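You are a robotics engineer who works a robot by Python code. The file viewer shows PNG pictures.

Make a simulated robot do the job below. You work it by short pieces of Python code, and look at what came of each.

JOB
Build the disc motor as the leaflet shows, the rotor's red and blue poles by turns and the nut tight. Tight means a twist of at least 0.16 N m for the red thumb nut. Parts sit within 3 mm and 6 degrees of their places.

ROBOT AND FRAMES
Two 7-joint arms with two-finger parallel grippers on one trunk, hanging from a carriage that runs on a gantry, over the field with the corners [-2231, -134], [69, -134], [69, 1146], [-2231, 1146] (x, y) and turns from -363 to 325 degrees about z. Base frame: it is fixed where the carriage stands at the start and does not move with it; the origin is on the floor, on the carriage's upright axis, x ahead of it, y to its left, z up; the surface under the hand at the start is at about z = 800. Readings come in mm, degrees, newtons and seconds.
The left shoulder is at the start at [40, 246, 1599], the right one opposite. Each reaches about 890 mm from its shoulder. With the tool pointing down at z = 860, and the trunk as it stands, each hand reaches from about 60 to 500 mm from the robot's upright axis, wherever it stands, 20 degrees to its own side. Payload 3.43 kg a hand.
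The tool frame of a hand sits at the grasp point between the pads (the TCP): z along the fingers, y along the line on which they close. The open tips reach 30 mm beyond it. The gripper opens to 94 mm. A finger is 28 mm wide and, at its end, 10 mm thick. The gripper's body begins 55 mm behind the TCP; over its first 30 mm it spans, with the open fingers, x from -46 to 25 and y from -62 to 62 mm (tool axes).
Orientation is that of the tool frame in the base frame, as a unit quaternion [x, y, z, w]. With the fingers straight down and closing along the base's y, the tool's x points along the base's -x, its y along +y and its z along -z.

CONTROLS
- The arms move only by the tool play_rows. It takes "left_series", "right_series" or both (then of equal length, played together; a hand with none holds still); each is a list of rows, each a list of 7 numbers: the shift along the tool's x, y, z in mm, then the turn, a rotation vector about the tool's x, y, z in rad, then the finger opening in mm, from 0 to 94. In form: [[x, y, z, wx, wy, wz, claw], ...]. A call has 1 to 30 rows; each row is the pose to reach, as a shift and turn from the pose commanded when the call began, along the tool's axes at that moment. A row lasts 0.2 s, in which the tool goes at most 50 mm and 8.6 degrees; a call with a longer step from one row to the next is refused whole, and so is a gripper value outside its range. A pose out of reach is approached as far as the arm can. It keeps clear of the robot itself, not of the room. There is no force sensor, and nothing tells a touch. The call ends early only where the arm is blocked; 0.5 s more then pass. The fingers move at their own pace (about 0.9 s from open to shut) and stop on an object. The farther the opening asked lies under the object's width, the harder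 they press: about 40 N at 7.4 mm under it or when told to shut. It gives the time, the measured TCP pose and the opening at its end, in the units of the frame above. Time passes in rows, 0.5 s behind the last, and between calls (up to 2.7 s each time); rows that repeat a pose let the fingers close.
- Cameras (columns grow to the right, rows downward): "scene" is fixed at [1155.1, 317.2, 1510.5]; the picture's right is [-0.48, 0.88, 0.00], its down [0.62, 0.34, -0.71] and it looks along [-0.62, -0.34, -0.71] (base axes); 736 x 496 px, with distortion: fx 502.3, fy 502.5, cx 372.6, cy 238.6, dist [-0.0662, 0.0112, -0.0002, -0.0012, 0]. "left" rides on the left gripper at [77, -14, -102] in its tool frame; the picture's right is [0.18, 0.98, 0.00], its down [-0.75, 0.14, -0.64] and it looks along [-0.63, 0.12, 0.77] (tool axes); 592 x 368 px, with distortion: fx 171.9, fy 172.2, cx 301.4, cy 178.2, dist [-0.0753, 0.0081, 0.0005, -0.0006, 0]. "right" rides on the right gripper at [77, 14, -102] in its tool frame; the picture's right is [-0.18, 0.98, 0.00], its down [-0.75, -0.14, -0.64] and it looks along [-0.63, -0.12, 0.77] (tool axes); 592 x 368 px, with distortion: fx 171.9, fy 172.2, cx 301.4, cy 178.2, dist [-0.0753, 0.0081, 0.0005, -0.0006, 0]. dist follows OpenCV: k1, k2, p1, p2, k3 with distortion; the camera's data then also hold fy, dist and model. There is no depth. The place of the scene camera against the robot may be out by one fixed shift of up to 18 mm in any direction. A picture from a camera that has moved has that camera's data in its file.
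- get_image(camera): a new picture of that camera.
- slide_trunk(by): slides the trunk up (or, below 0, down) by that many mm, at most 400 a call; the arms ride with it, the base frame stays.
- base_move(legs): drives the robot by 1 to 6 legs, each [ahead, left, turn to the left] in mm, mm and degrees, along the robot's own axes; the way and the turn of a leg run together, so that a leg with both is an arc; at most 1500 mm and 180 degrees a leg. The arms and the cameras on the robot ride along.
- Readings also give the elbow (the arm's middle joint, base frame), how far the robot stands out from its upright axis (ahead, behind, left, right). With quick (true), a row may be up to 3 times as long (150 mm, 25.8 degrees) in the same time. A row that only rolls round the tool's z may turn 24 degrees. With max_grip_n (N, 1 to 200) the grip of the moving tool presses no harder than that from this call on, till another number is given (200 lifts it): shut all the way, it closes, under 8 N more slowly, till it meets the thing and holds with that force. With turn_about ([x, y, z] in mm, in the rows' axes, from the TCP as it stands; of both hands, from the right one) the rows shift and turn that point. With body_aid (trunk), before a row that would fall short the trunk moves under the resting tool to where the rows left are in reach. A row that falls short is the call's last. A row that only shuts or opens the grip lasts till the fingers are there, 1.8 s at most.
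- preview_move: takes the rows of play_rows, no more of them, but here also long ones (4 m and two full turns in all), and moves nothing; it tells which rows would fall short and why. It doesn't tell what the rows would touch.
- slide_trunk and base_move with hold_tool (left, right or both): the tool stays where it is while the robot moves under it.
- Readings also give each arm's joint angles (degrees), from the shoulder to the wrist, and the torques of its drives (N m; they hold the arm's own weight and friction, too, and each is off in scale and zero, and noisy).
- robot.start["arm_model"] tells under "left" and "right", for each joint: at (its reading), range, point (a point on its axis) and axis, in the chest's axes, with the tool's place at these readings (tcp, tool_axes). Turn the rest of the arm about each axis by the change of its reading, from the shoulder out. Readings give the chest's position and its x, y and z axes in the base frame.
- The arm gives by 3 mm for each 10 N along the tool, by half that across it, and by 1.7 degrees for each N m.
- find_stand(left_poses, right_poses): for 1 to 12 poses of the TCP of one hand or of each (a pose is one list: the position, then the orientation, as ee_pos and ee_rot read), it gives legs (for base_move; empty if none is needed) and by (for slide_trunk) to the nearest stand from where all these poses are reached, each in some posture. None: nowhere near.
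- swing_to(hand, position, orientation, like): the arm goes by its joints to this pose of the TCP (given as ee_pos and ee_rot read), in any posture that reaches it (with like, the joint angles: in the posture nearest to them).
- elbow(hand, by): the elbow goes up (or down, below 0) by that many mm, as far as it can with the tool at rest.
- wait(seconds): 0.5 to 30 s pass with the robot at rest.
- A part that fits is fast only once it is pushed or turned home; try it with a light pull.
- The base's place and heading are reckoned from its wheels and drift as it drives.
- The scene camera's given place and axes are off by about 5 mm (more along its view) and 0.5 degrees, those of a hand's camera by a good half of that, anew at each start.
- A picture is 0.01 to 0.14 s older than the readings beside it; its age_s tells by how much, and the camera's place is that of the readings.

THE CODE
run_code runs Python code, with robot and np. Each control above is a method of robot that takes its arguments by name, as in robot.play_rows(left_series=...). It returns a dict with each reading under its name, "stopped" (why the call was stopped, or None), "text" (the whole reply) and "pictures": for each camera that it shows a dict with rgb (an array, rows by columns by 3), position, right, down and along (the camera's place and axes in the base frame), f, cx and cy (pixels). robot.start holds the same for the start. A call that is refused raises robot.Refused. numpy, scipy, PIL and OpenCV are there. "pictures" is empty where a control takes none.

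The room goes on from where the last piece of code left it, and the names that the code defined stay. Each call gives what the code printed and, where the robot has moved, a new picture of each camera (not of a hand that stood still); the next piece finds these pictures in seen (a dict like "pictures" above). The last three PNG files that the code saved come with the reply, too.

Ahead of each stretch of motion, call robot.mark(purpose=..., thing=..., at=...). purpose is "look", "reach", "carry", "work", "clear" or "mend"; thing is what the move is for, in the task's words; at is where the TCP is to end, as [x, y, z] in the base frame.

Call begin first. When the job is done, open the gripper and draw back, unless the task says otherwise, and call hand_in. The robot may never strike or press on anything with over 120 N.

Request:
begin()

```text
The code runs in /workdir/runs/start0.
time: 0.0
left_ee_pos: [570.4, 170.3, 1108.8]
left_ee_rot: [0.0, 1.0, 0.0, 0.001]
left_finger_gap: 93.8
left_joint angles: [25.1, -3.5, -7.7, 68.5, 1.0, -93.9, 7.5]
left_joint torques: [17.02, -2.36, -0.47, 10.57, 0.03, 0.09, 0.31]
left_elbow: [211.6, 221.7, 1303.2]
right_ee_pos: [560.6, -319.0, 1145.8]
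right_ee_rot: [-0.001, 1.0, 0.001, -0.001]
right_finger_gap: 94.2
right_joint angles: [23.6, 3.3, 7.3, 76.7, 0.3, -100.5, -8.3]
right_joint torques: [15.4, 0.39, 0.06, 7.96, 0.05, 0.17, 0.18]
right_elbow: [202.4, -268.9, 1300.6]
trunk travel left (down, up): [-752.0, 29.0]
robot x, y, heading: [1.2, -0.3, 0.1]
stands out: [616.0, 94.0, 307.0, 382.0]
chest position: [-0.4, 0.2, 1598.9]
chest axes: [[1.0, 0.0, 0.0], [0.0, 1.0, 0.0], [0.0, 0.0, 1.0]]
at 0 s; pictures: scene, right, left
```

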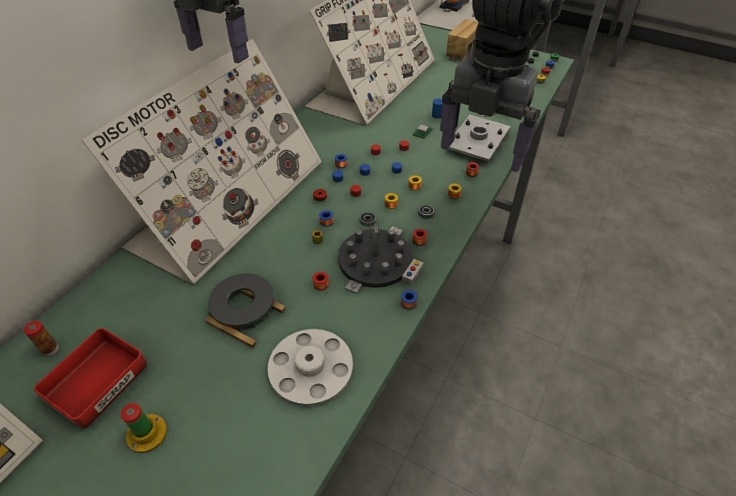

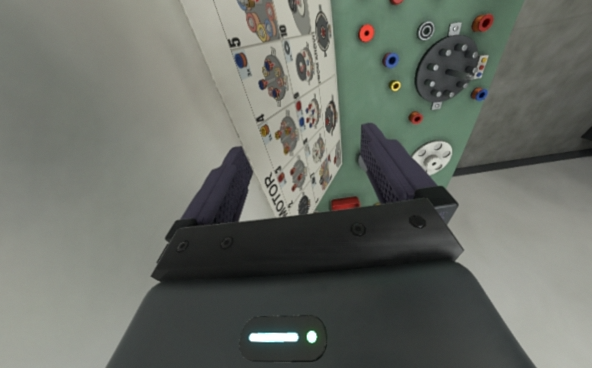

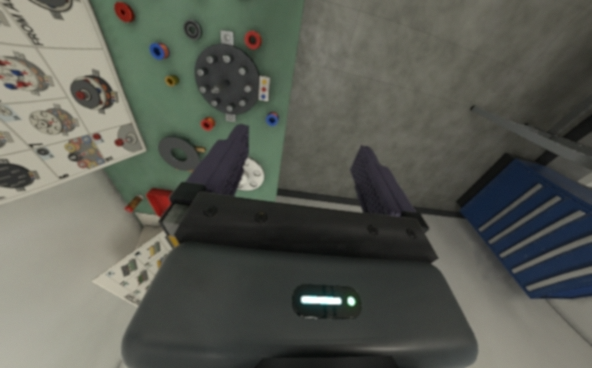

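```python
from PIL import Image
import cv2, json, os
print(robot.start.keys())
P=robot.start['pictures']
for k,v in P.items():
    print(k,{a:(b if a!='rgb' else b.shape) for a,b in v.items()})
print(robot.start['arm_model'])
print(robot.start['text'])
def crop(img,x0,y0,x1,y1,s,name):
    im=Image.fromarray(img[y0:y1,x0:x1]).resize(((x1-x0)*s,(y1-y0)*s),Image.BICUBIC); im.save(name)
crop(P['scene']['rgb'],75,30,335,290,5,'a.png')
crop(P['scene']['rgb'],290,130,500,330,6,'b.png')
crop(P['right']['rgb'],180,0,360,230,6,'c.png')
print(os.listdir('.'))
```

```text
dict_keys(['stopped', 'text', 'time', 'left_ee_pos', 'left_ee_rot', 'left_finger_gap', 'left_joint angles', 'left_joint torques', 'left_elbow', 'right_ee_pos', 'right_ee_rot', 'right_finger_gap', 'right_joint angles', 'right_joint torques', 'right_elbow', 'trunk travel left (down, up)', 'robot x, y, heading', 'stands out', 'chest position', 'chest axes', 'pictures', 'arm_model'])
scene {'position': array([1155.1,  317.2, 1510.5]), 'right': array([-0.4822,  0.8761,  0.    ]), 'down': array([ 0.619 ,  0.3407, -0.7076]), 'along': array([-0.62  , -0.3412, -0.7066]), 'f': 502.3, 'cx': 372.6, 'cy': 238.6, 'fy': 502.5, 'dist': array([-0.0662,  0.0112, -0.0002, -0.0012,  0.    ]), 'model': 'radial', 'age_s': 0.083, 'rgb': (496, 736, 3)}
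right {'position': array([ 483.5, -306.1, 1248.7]), 'right': array([ 1.840e-01,  9.829e-01, -2.000e-04]), 'down': array([ 0.753 , -0.1408,  0.6428]), 'along': array([ 0.6317, -0.1184, -0.766 ]), 'f': 171.9, 'cx': 301.4, 'cy': 178.2, 'fy': 172.2, 'dist': array([-0.0753,  0.0081,  0.0005, -0.0006,  0.    ]), 'model': 'radial', 'age_s': 0.094, 'rgb': (368, 592, 3)}
left {'position': array([ 492.5,  155.4, 1211.6]), 'right': array([-1.845e-01,  9.828e-01, -5.000e-04]), 'down': array([0.7529, 0.1417, 0.6427]), 'along': array([ 0.6317,  0.1182, -0.7661]), 'f': 171.9, 'cx': 301.4, 'cy': 178.2, 'fy': 172.2, 'dist': array([-0.0753,  0.0081,  0.0005, -0.0006,  0.    ]), 'model': 'radial', 'age_s': 0.087, 'rgb': (368, 592, 3)}
{'left': {'at': [25.07, -3.55, -7.7, 68.54, 1.01, -93.85, 7.47], 'range': [[-66.0, 170.0], [-23.0, 147.0], [-147.0, 147.0], [2.0, 144.0], [-84.0, 84.0], [-115.0, 115.0], [-172.0, 172.0]], 'point': [[40.0, 173.2, 0.0], [40.0, 246.2, 0.0], [83.0, 239.9, -91.9], [211.2, 221.0, -292.9], [492.6, 179.1, -305.1], [570.0, 169.0, -299.9], [570.0, 169.0, -354.9]], 'axis': [[0.0, -1.0, 0.0], [0.9058, 0.0, 0.4237], [-0.4229, 0.0619, 0.9041], [-0.1474, -0.9891, -0.0012], [-0.0666, 0.0087, 0.9977], [-0.1299, -0.9915, 0.0], [0.0001, 0.0, 1.0]], 'slides': [False, False, False, False, False, False, False], 'tcp': [569.9, 169.0, -489.9], 'tool_axes': [[-1.0, -0.0001, 0.0001], [-0.0001, 1.0, 0.0], [-0.0001, 0.0, -1.0]]}, 'right': {'at': [23.59, 3.28, 7.32, 76.72, 0.33, -100.52, -8.34], 'range': [[-66.0, 170.0], [-23.0, 147.0], [-147.0, 147.0], [2.0, 144.0], [-84.0, 84.0], [-115.0, 115.0], [-172.0, 172.0]], 'point': [[40.0, -173.2, 0.0], [40.0, -246.2, 0.0], [80.6, -252.0, -93.0], [203.7, -269.6, -297.3], [484.9, -309.1, -276.4], [561.0, -320.3, -262.1], [561.0, -320.3, -317.1]],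 'axis': [[0.0, -1.0, 0.0], [-0.9164, 0.0, -0.4003], [0.3996, -0.0573, -0.9149], [-0.1395, -0.9902, 0.0011], [0.1808, -0.0265, -0.9832], [-0.145, -0.9894, 0.0], [0.0002, 0.0, -1.0]], 'slides': [False, False, False, False, False, False, False], 'tcp': [561.0, -320.3, -452.1], 'tool_axes': [[-1.0, 0.0, -0.0002], [0.0, 1.0, 0.0], [0.0002, 0.0, -1.0]]}}
time: 0.0
left_ee_pos: [570.4, 170.3, 1108.8]
left_ee_rot: [0.0, 1.0, 0.0, 0.001]
left_finger_gap: 93.8
left_joint angles: [25.1, -3.5, -7.7, 68.5, 1.0, -93.9, 7.5]
left_joint torques: [17.02, -2.36, -0.47, 10.57, 0.03, 0.09, 0.31]
left_elbow: [211.6, 221.7, 1303.2]
right_ee_pos: [560.6, -319.0, 1145.8]
right_ee_rot: [-0.001, 1.0, 0.001, -0.001]
right_finger_gap: 94.2
right_joint angles: [23.6, 3.3, 7.3, 76.7, 0.3, -100.5, -8.3]
right_joint torques: [15.4, 0.39, 0.06, 7.96, 0.05, 0.17, 0.18]
right_elbow: [202.4, -268.9, 1300.6]
trunk travel left (down, up): [-752.0, 29.0]
robot x, y, heading: [1.2, -0.3, 0.1]
stands out: [616.0, 94.0, 307.0, 382.0]
chest position: [-0.4, 0.2, 1598.9]
chest axes: [[1.0, 0.0, 0.0], [0.0, 1.0, 0.0], [0.0, 0.0, 1.0]]
['now.json', '.link', '.new', 'a.png', '.mark', 'c.png', '.shown', 'printed.txt', 'pics', 'b.png']
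at 0 s; pictures: a.png, b.png, c.png
```

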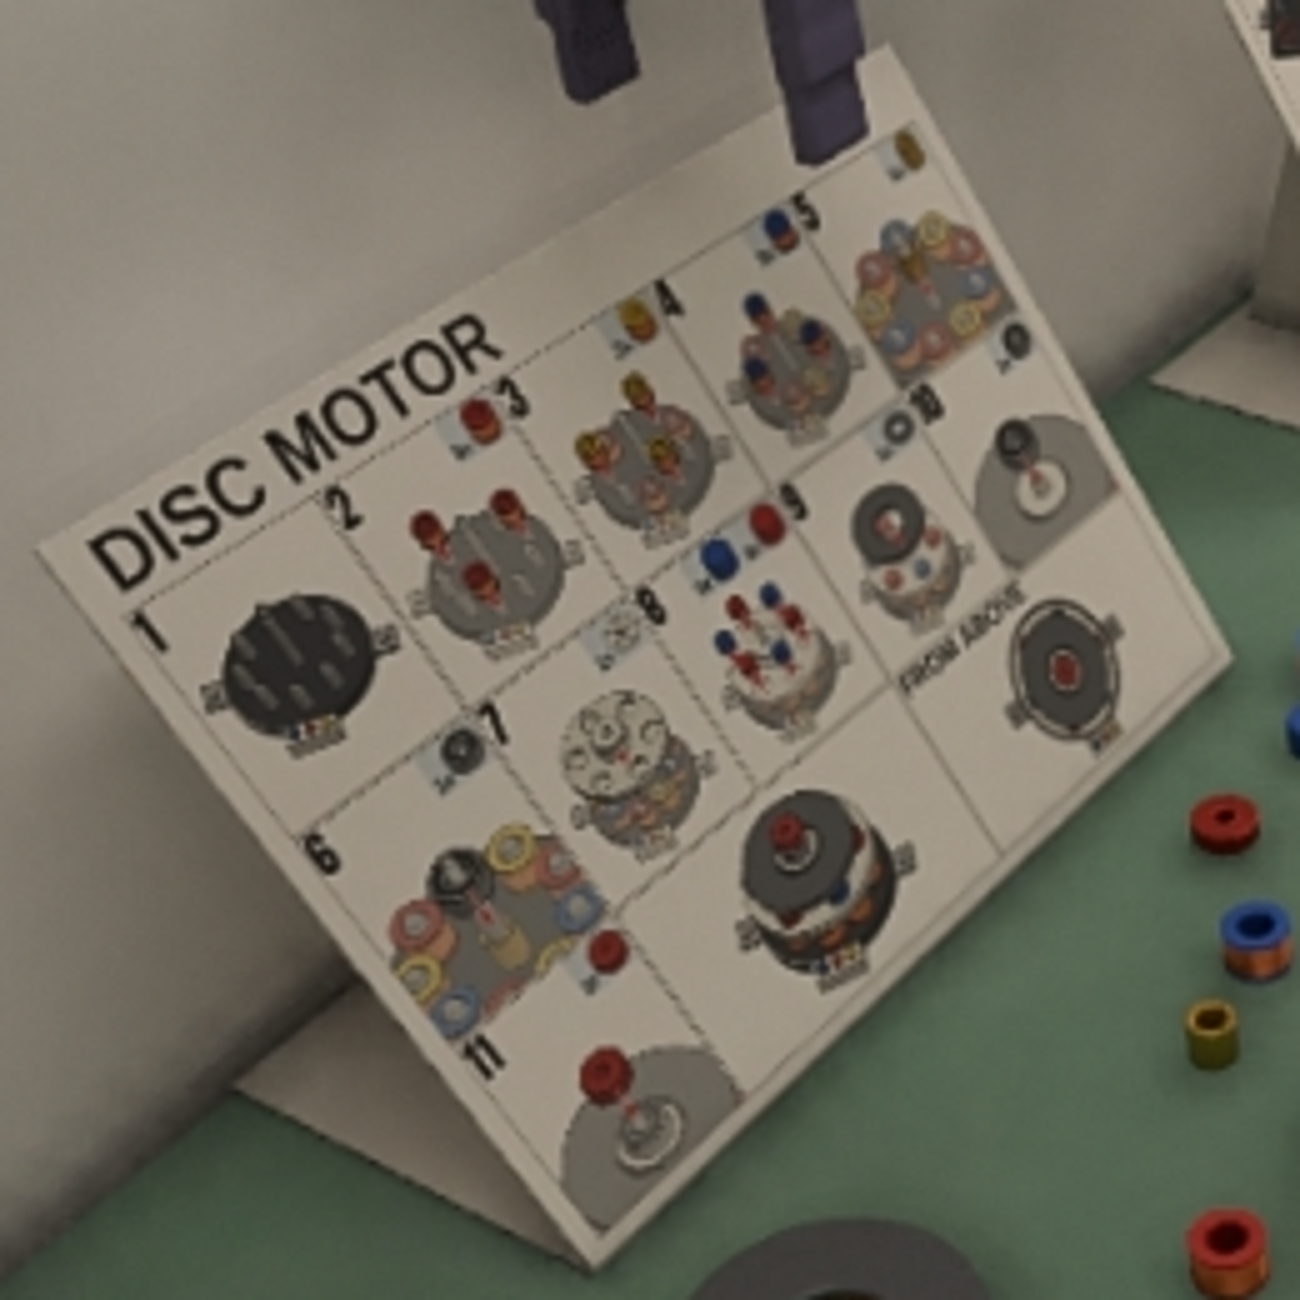

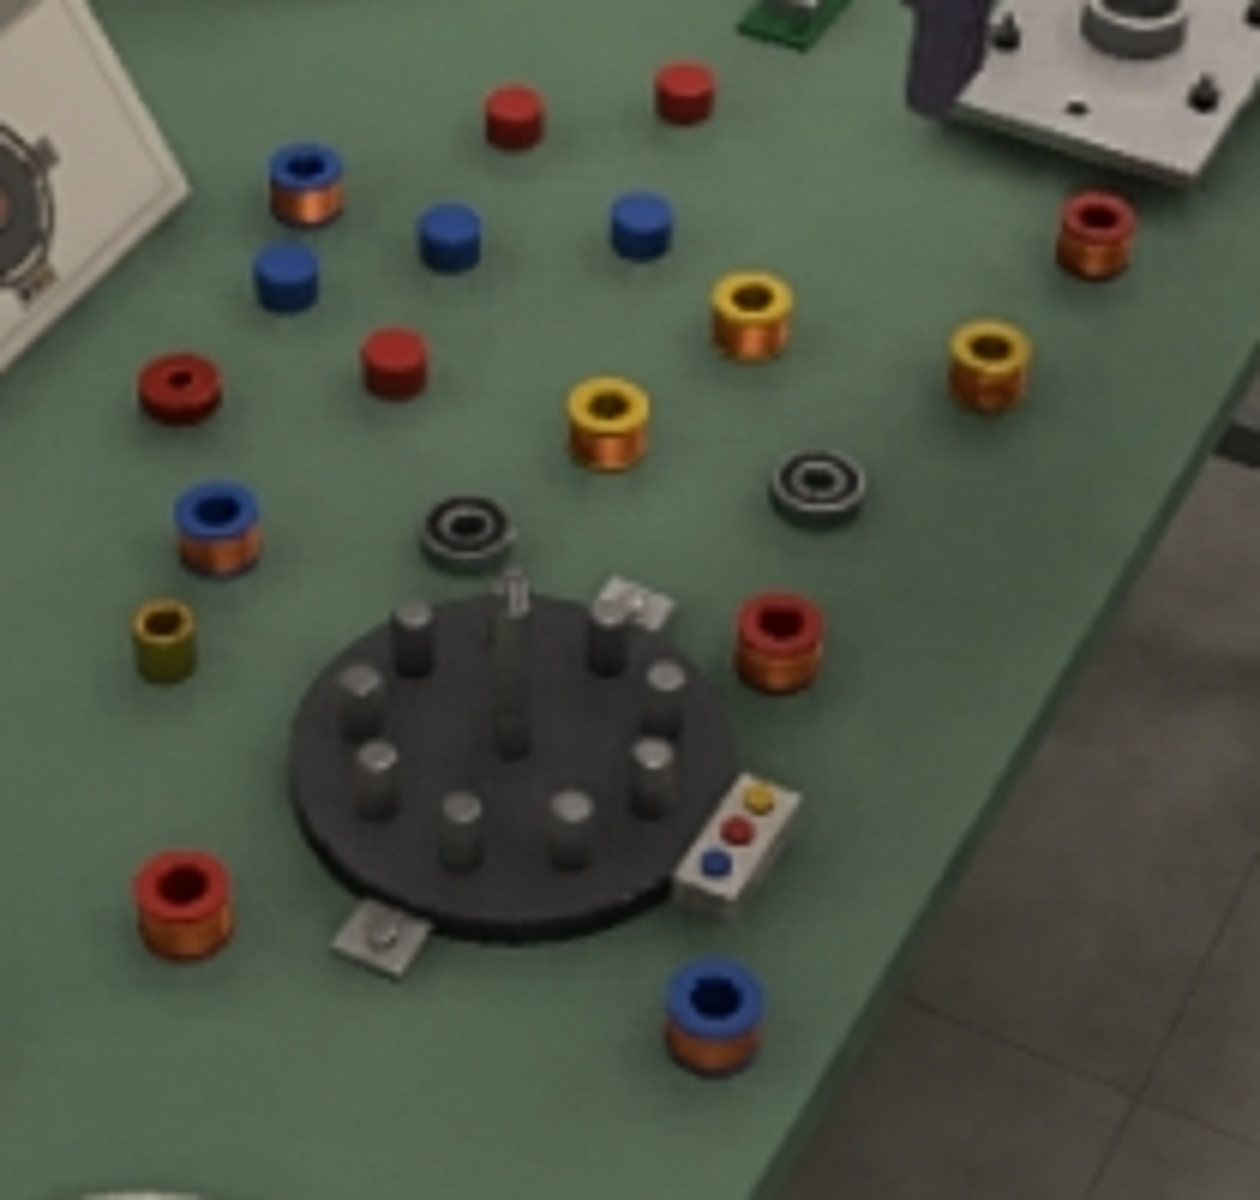

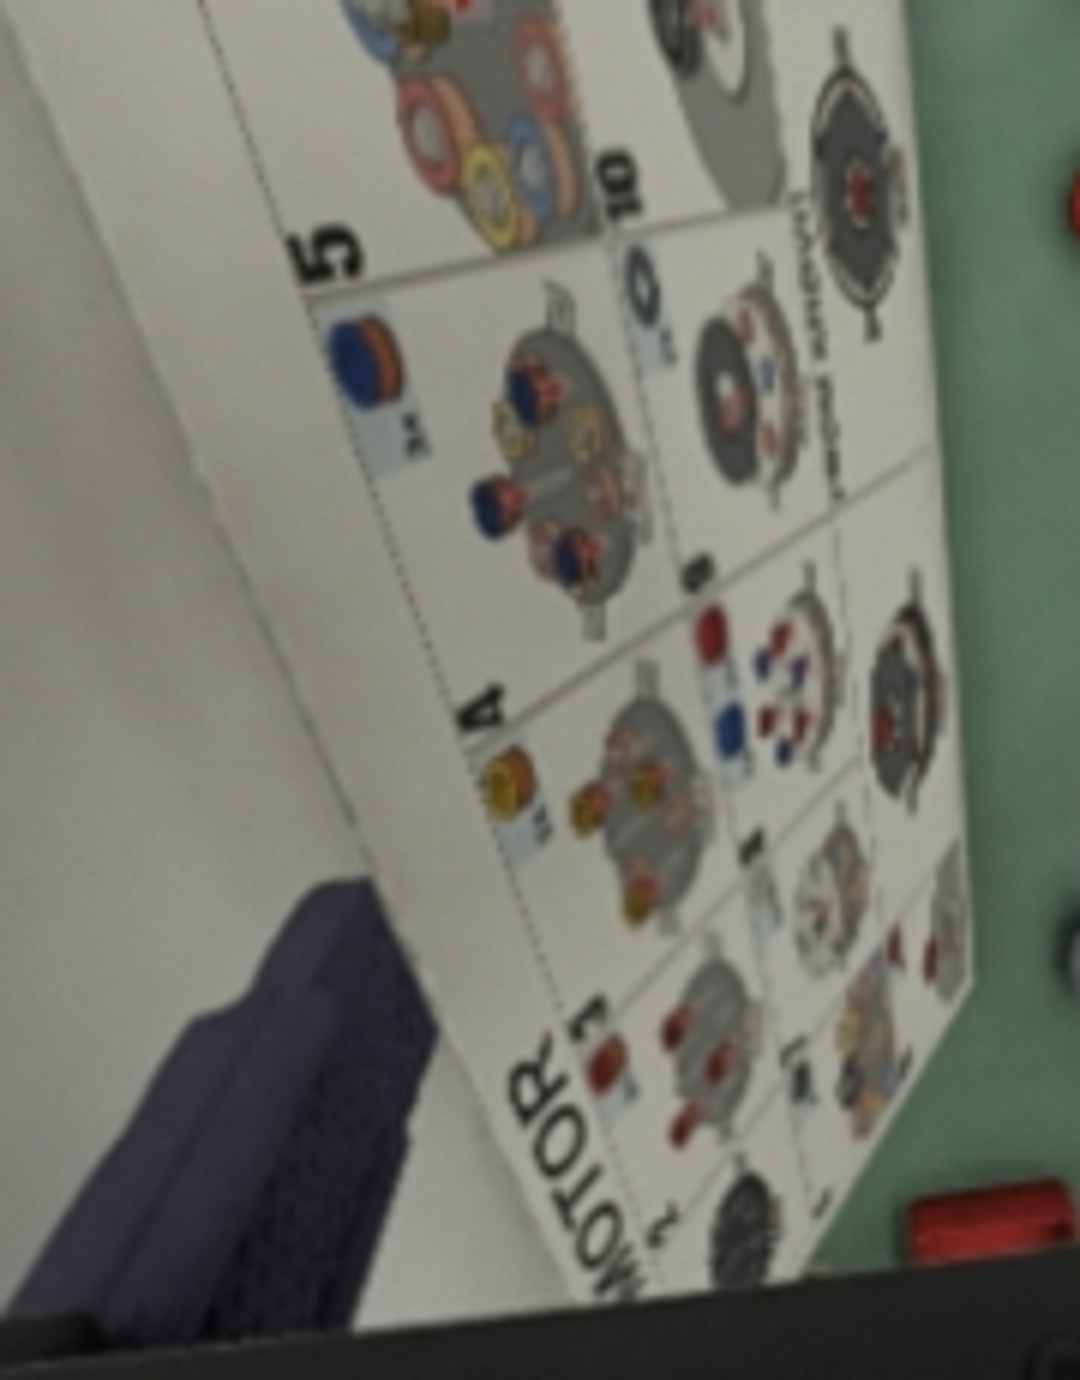

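```python
from scipy.spatial.transform import Rotation as Rot
from scipy.optimize import least_squares
def Kd(c):
    return np.array([[c['f'],0,c['cx']],[0,c['fy'],c['cy']],[0,0,1.]]), np.array(c['dist'],float)
def Rc(c):
    M=np.array([c['right'],c['down'],c['along']],float)
    u,s,vt=np.linalg.svd(M); return u@vt
def proj(c,X):
    X=np.atleast_2d(np.array(X,float))
    q=(X-np.array(c['position']))@Rc(c).T
    x=q[:,0]/q[:,2]; y=q[:,1]/q[:,2]
    k1,k2,p1,p2,k3=c['dist']; r2=x*x+y*y
    g=1+k1*r2+k2*r2*r2+k3*r2**3
    xd=x*g+2*p1*x*y+p2*(r2+2*x*x); yd=y*g+p1*(r2+2*y*y)+2*p2*x*y
    return np.stack([c['f']*xd+c['cx'],c['fy']*yd+c['cy']],1)
def ray(c,uv):
    K,d=Kd(c)
    uv=np.array(uv,float).reshape(-1,1,2)
    p=cv2.undistortPointsIter(uv,K,d,None,None,(cv2.TERM_CRITERIA_COUNT|cv2.TERM_CRITERIA_EPS,100,1e-10)).reshape(-1,2)
    v=np.c_[p,np.ones(len(p))]@Rc(c)
    return v/np.linalg.norm(v,axis=1,keepdims=True)
def onz(c,uv,z):
    v=ray(c,uv); o=np.array(c['position'])
    t=(z-o[2])/v[:,2]
    return o+v*t[:,None]
def tri(obs):
    A=np.zeros((3,3));b=np.zeros(3)
    for c,uv in obs:
        v=ray(c,uv)[0];M=np.eye(3)-np.outer(v,v);A+=M;b+=M@np.array(c['position'])
    X=np.linalg.solve(A,b)
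    return X,[np.round(proj(c,X)[0]-uv,1) for c,uv in obs]
def rect(c,O,U,V,nu,nv,img=None):
    # O origin, U,V per-pixel vectors
    uu,vv=np.meshgrid(np.arange(nu),np.arange(nv))
    X=np.array(O)+uu.reshape(-1,1)*np.array(U)+vv.reshape(-1,1)*np.array(V)
    p=proj(c,X).astype(np.float32).reshape(nv,nu,2)
    return cv2.remap(c['rgb'] if img is None else img,p[...,0],p[...,1],cv2.INTER_CUBIC)
S0=P['scene'];L0=P['left'];R0=P['right']
# leaflet corners in the scene picture
cs=np.array([[82,139],[253,39],[321.5,161.5],[194,283.5]])
print(onz(S0,cs[2:],800))
K,d=Kd(S0)
und=cv2.undistortPoints(cs.reshape(-1,1,2).astype(float),K,d,P=K).reshape(-1,2)
W,H=1600,1130
Hm=cv2.getPerspectiveTransform(np.float32([[0,0],[W,0],[W,H],[0,H]]),np.float32(und))
uu,vv=np.meshgrid(np.arange(W),np.arange(H))
p=cv2.perspectiveTransform(np.stack([uu,vv],-1).reshape(-1,1,2).astype(np.float32),Hm).reshape(-1,2)
n=np.c_[(p[:,0]-K[0,2])/K[0,0],(p[:,1]-K[1,2])/K[1,1],np.ones(len(p))]
pp=cv2.projectPoints(n,np.zeros(3),np.zeros(3),K,d)[0].reshape(H,W,2).astype(np.float32)
ims=[robot.get_image(camera='scene')['pictures']['scene']['rgb'].astype(np.float32) for i in range(4)]
print([np.abs(i-ims[0]).mean() for i in ims])
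avg=np.mean(ims,0)
out=cv2.remap(avg,pp[...,0],pp[...,1],cv2.INTER_LANCZOS4)
Image.fromarray(np.clip(out*1.5,0,255).astype(np.uint8)).save('a.png')
top=rect(S0,[100,-450,800],[0,0.5,0],[0.5,0,0],1100,1700,img=avg)
Image.fromarray(np.clip(top*1.3,0,255).astype(np.uint8)).save('b.png')
crop(L0['rgb'],0,0,300,260,5,'c.png')
```

```text
[[ 363.56917108 -256.65523525  800.        ]
 [ 794.07976428 -258.66306161  800.        ]]
[np.float32(0.0), np.float32(0.8012825), np.float32(0.7993915), np.float32(0.8000407)]
at 0 s; pictures: a.png, b.png, c.png
```

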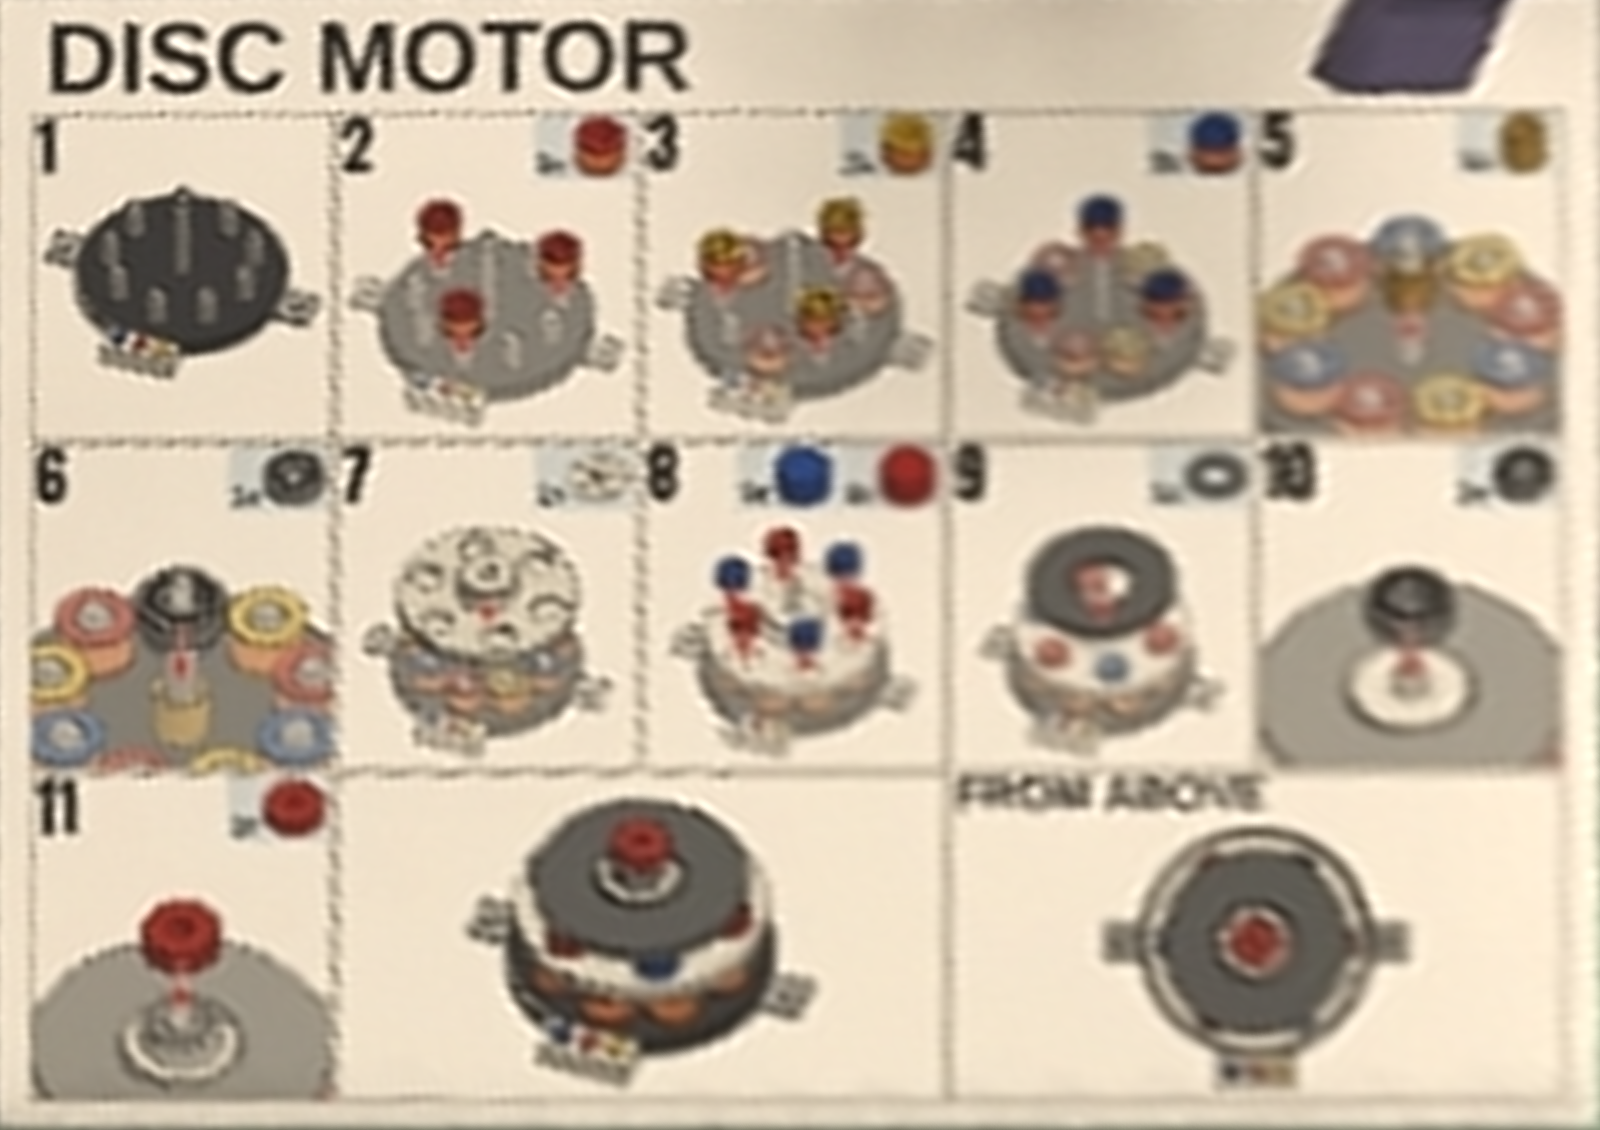

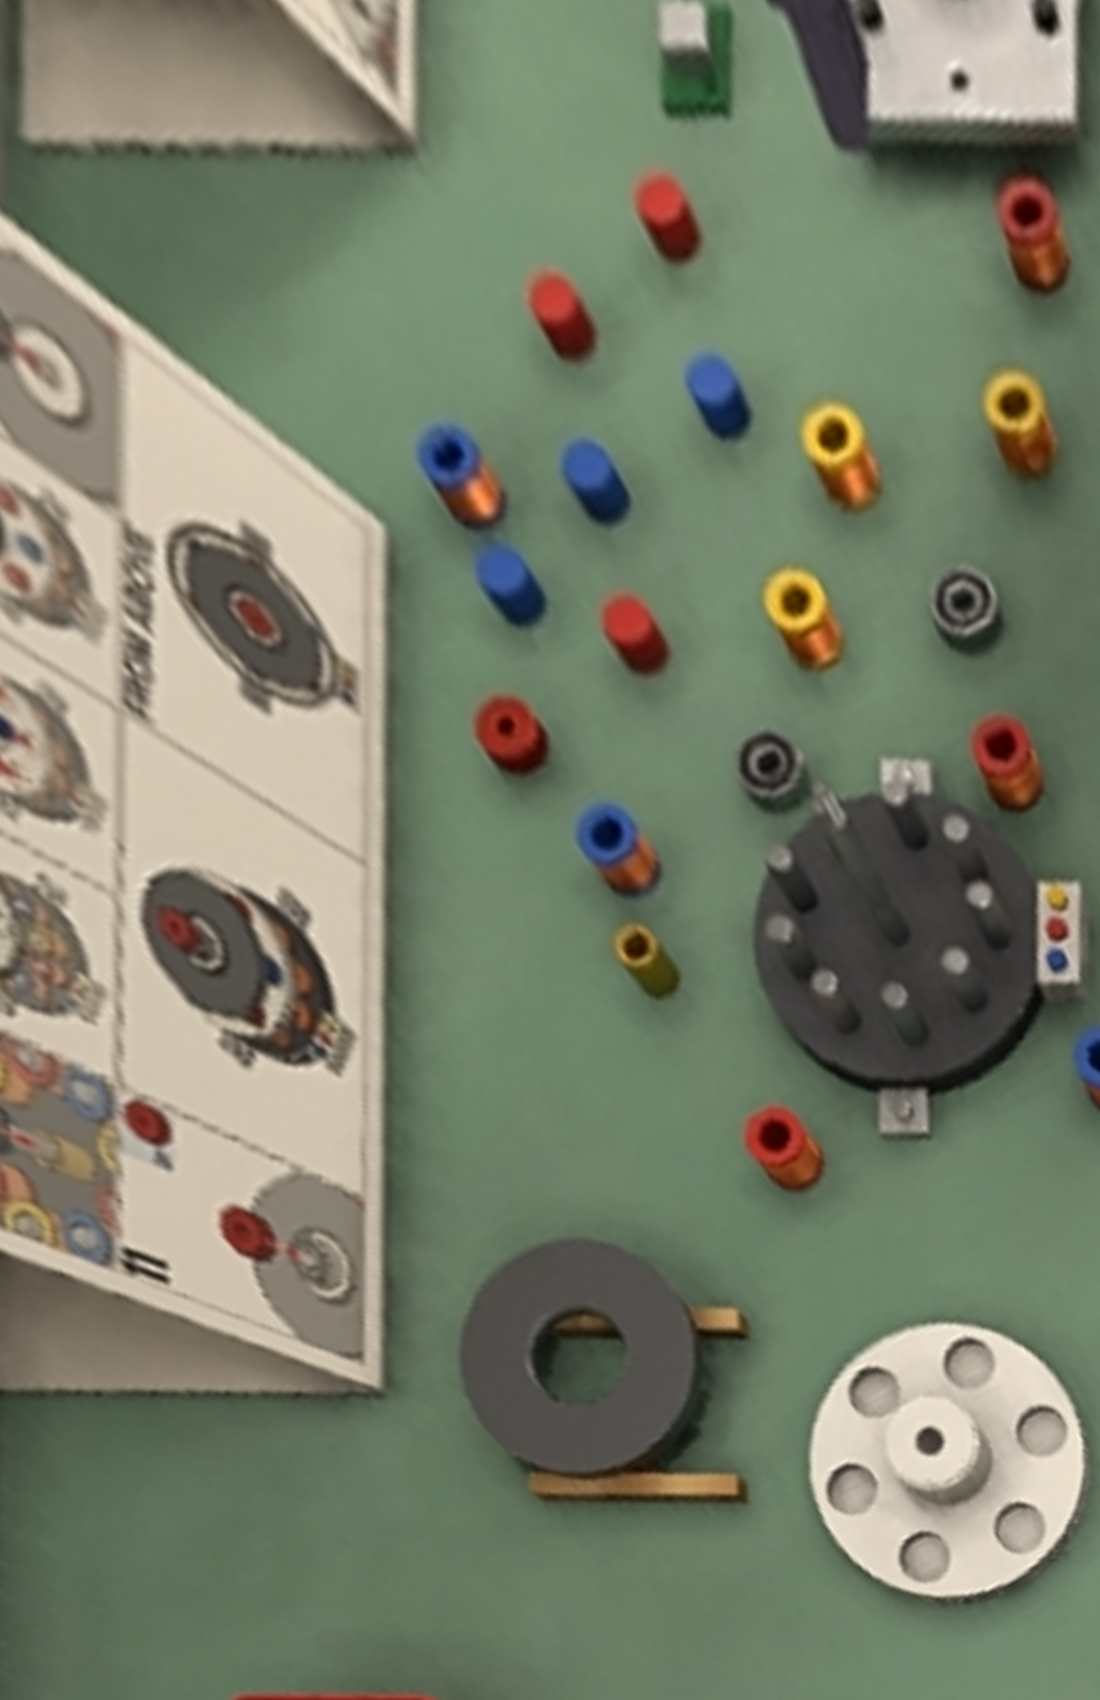

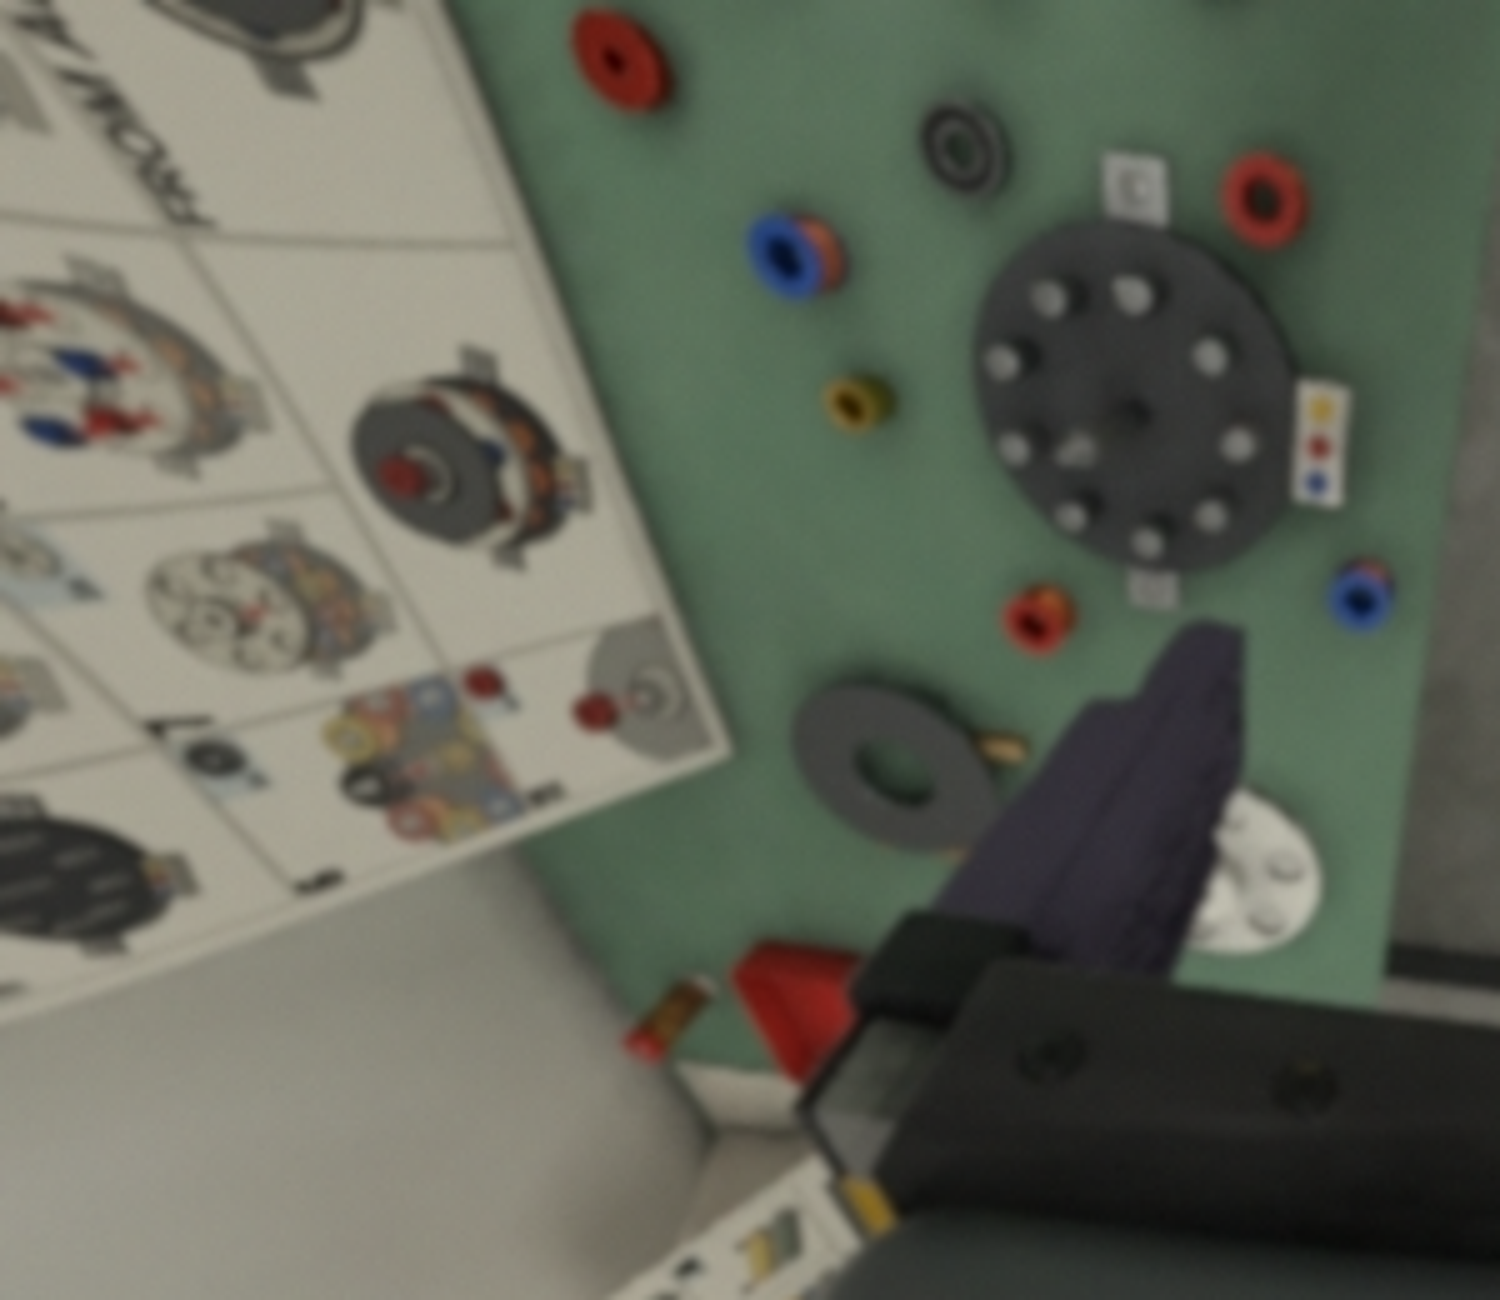

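```python
import time
def s6(x,y): return [290+(x+0.5)/6-0.5,130+(y+0.5)/6-0.5]
def l5(x,y): return [(x+0.5)/5-0.5,(y+0.5)/5-0.5]
crop(R0['rgb'],340,0,520,190,7,'a.png')
crop(S0['rgb'],195,255,365,415,7,'b.png')
T={'nut':(s6(180,380),l5(613,60)),'blue':(s6(217,509),l5(783,258)),'spacer':(s6(163,621),l5(848,405)),'brg':(s6(466,525),l5(959,150)),
'red':(s6(780,621),l5(1264,202)),'red2':(s6(183,884),l5(1031,624)),'blue2':(s6(714,997),l5(1359,600)),'tred':(s6(737,829),l5(1319,447)),
'p90':(s6(652,751),l5(1239,444)),'p130':(s6(666,676),l5(1210,356)),'p50':(s6(571,805),l5(1211,516)),'p10':(s6(462,806),l5(1147,541)),'p330':(s6(377,755),l5(1072,517)),'shaft':(s6(516,583),l5(1077,452))}
for k,(a,b) in T.items():
    X,e=tri([(S0,a),(L0,b)]);print(k,X.round(1),e)
print(onz(L0,[[520,230],[470,210],[590,290],[472,108]],0))
```

```text
nut [ 492.6 -171.3  826.3] [array([1.6, 2. ]), array([-4. , -0.9])]
blue [ 548.2 -119.7  832.4] [array([1.8, 1.8]), array([-3.2, -0.3])]
spacer [ 600.  -107.3  830.7] [array([1.9, 1.8]), array([-2.8, -0.1])]
brg [506.  -48.4 824.1] [array([1.7, 1.3]), array([-2.7, -0.3])]
red [506.3  66.6 835.5] [array([1.5, 0.7]), array([-1.8, -0. ])]
red2 [688.2 -42.6 828.7] [array([1.9, 1.5]), array([-2. ,  0.1])]
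blue2 [649.8 112.7 829.6] [array([1.4, 0.5]), array([-1.1,  0.1])]
tred [587.7  90.5 828.7] [array([1.5, 0.6]), array([-1.4,  0. ])]
p90 [587.3  61.4 847.2] [array([1.8, 0.9]), array([-1.9,  0. ])]
p130 [557.4  50.7 847.7] [array([1.6, 0.8]), array([-1.8,  0. ])]
p50 [617.8  49.8 846.1] [array([1.8, 0.9]), array([-1.8,  0.1])]
p10 [633.2  21.6 845. ] [array([1.9, 1.2]), array([-2. ,  0.1])]
p330 [628.1 -10.2 845.1] [array([2.1, 1.5]), array([-2.4,  0.1])]
shaft [586.9  15.1 893.9] [array([2.3, 1.5]), array([-3.,  0.])]
[[ 1872.17366465  3722.05480574     0.        ]
 [ 1604.07430593  2420.11663915     0.        ]
 [ 4401.30492467 10485.73767294     0.        ]
 [  597.88723191  1451.00372953     0.        ]]
at 0 s; pictures: a.png, b.png
```

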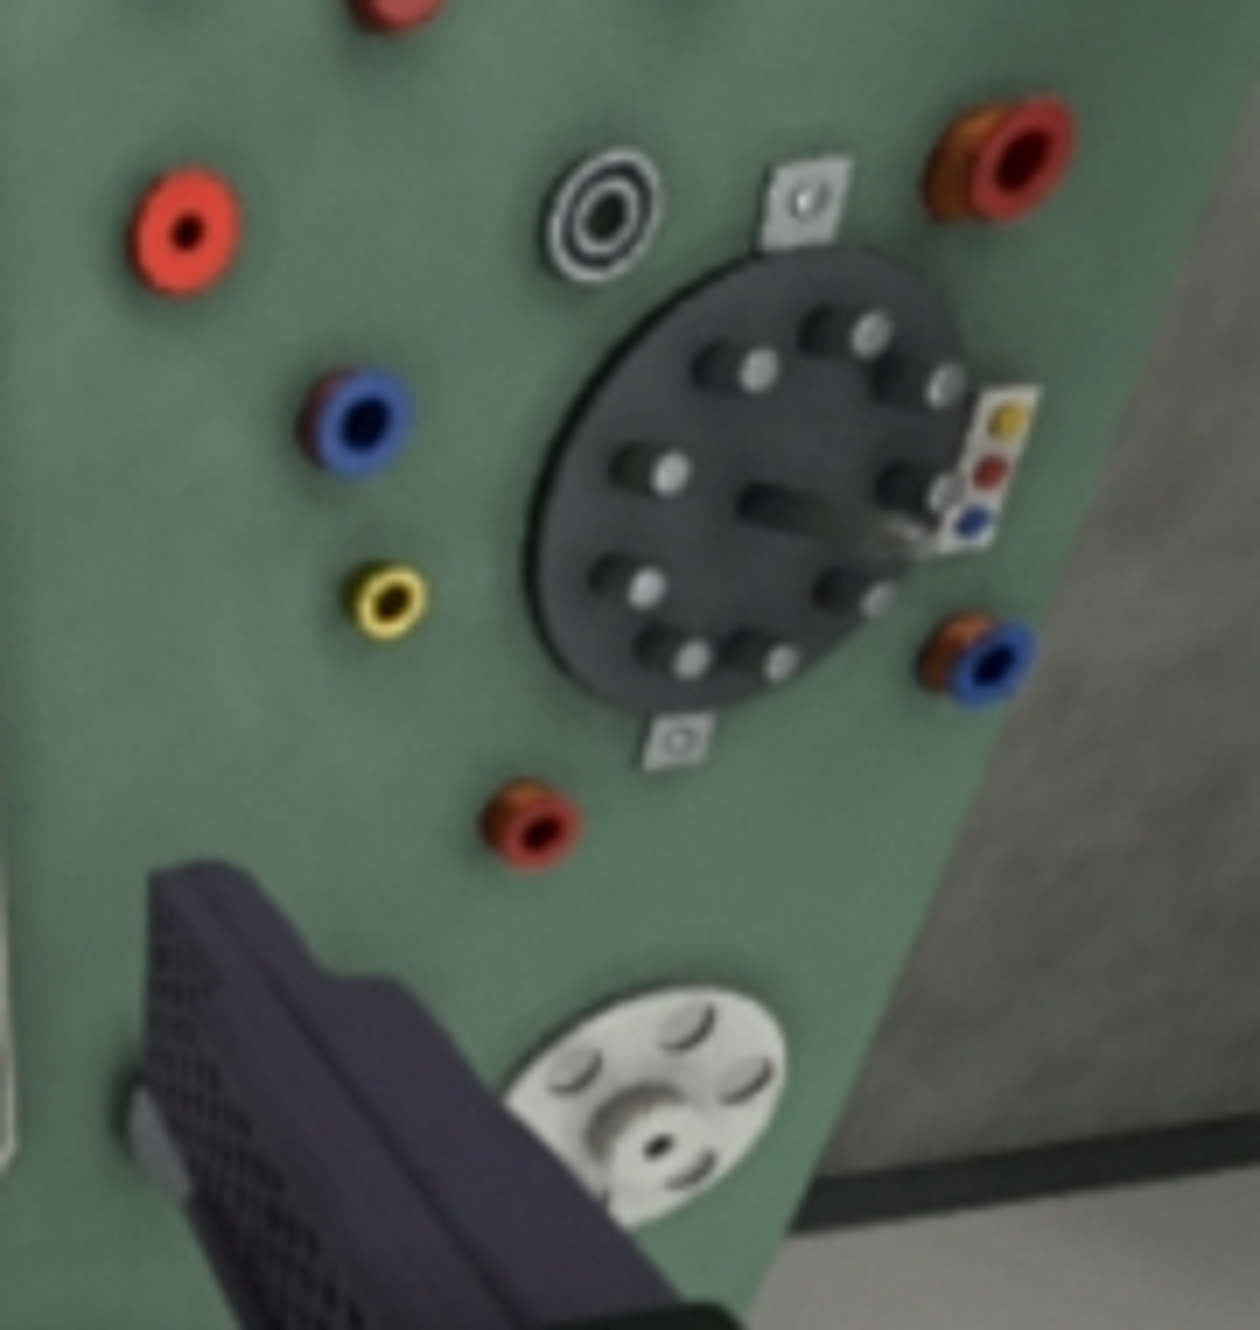

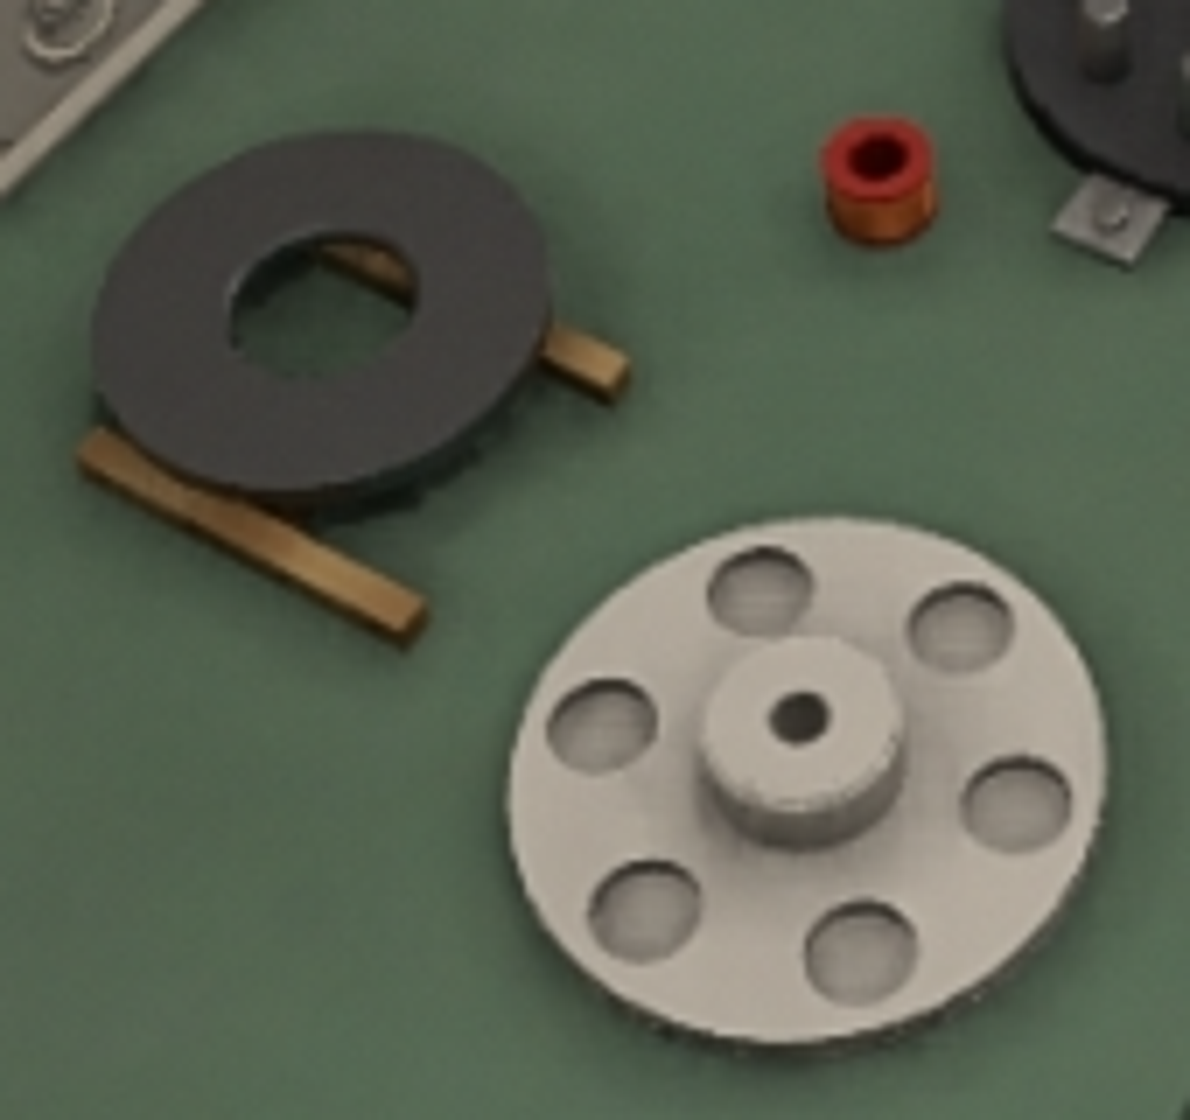

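```python
def r7(x,y): return [340+(x+0.5)/7-0.5,(y+0.5)/7-0.5]
def s7(x,y): return [195+(x+0.5)/7-0.5,255+(y+0.5)/7-0.5]
OB={'nut':(s6(180,380),l5(613,60),r7(187,232)),'blue':(s6(217,509),l5(783,258),r7(365,423)),'spacer':(s6(163,621),l5(848,405),r7(391,601)),'brg':(s6(466,525),l5(959,150),r7(605,215)),
'red':(s6(780,621),l5(1264,202),r7(1022,158)),'red2':(s6(183,884),l5(1031,624),r7(540,830)),'blue2':(s6(714,997),l5(1359,600),r7(992,665)),'tred':(s6(737,829),l5(1319,447),r7(992,472)),
'p90':(s6(652,751),l5(1239,444),r7(946,493)),'p130':(s6(666,676),l5(1210,356),r7(946,384)),'p50':(s6(571,805),l5(1211,516),r7(878,601)),'p10':(s6(462,806),l5(1147,541),r7(782,663)),'p330':(s6(377,755),l5(1072,517),r7(691,659)),
'p290':(s6(361,679),l5(1014,449),r7(647,587)),'p250':(s6(413,614),l5(1003,361),r7(671,472)),'p170':(s6(607,612),l5(1133,295),r7(872,332)),
'tab1':(s6(634,602),l5(1133,188),r7(808,201)),'tab2':(s6(383,933),l5(1152,590),r7(680,741)),'rotor':(s7(800,717),None,r7(659,1145)),'ring':(s7(324,305),l5(895,768),None)}
def adj(c,p):
    c2=dict(c); Rm=Rot.from_rotvec(p[3:6]).as_matrix(); M=Rc(c)@Rm.T
    c2['position']=np.array(c['position'])+p[:3]; c2['right'],c2['down'],c2['along']=M
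    return c2
names=list(OB)
X0=np.array([tri([(c,u) for c,u in zip((S0,L0,R0),OB[k]) if u is not None])[0] for k in names])
def f(p):
    cs=[adj(c,p[6*i:6*i+6]) for i,c in enumerate((S0,L0,R0))]
    X=p[18:].reshape(-1,3); r=[]
    for k,x in zip(names,X):
        for c,u in zip(cs,OB[k]):
            if u is not None: r+=list((proj(c,x)[0]-u)/0.25)
    r+=list(p[0:3]/10)+list(p[3:6]/0.006)+list(p[6:9]/2)+list(p[9:12]/0.004)+list(p[12:15]/2)+list(p[15:18]/0.004)
    return np.array(r)
s=least_squares(f,np.r_[np.zeros(18),X0.ravel()])
print(s.x[:18].reshape(3,6).round(4),np.sqrt(np.mean(s.fun**2)))
for k,x in zip(names,s.x[18:].reshape(-1,3)): print(k,x.round(1))
S1=adj(S0,s.x[:6]); scene_adj=s.x[:6].copy()
print(onz(S1,cs[2:],805))
```

```text
[[ 4.3204e+00  8.7233e+00 -7.8690e+00 -1.9000e-03 -1.7000e-03  5.2000e-03]
 [-1.3589e+00 -3.3510e-01  2.9538e+00  1.0000e-04 -1.0000e-03  1.3000e-03]
 [ 1.1860e+00 -1.3800e-02 -2.6390e+00 -3.5000e-03  7.0000e-04 -6.6000e-03]] 0.5100556418538826
nut [ 492.7 -177.2  814. ]
blue [ 549.4 -124.3  820.3]
spacer [ 602.8 -110.6  819.9]
brg [505.6 -52.6 809.6]
red [505.4  64.8 819.1]
red2 [692.9 -43.7 819. ]
blue2 [654.3 113.9 818.6]
tred [590.3  90.6 815.8]
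p90 [590.1  60.5 834.3]
p130 [559.   49.3 834. ]
p50 [621.3  49.  834. ]
p10 [637.3  20.7 834. ]
p330 [631.8 -11.9 834. ]
p290 [606.5 -33.  834.3]
p250 [573.3 -33.2 834.1]
p170 [542.4  20.3 834.3]
tab1 [509.   12.2 806. ]
tab2 [671.6  12.1 805.9]
rotor [844.7  36.5 829.4]
ring [ 797.3 -140.7  812.8]
[[ 386.64697065 -242.68510063  805.        ]
 [ 808.84431576 -243.05374714  805.        ]]
at 0 s; pictures: none, as the robot has not moved
```

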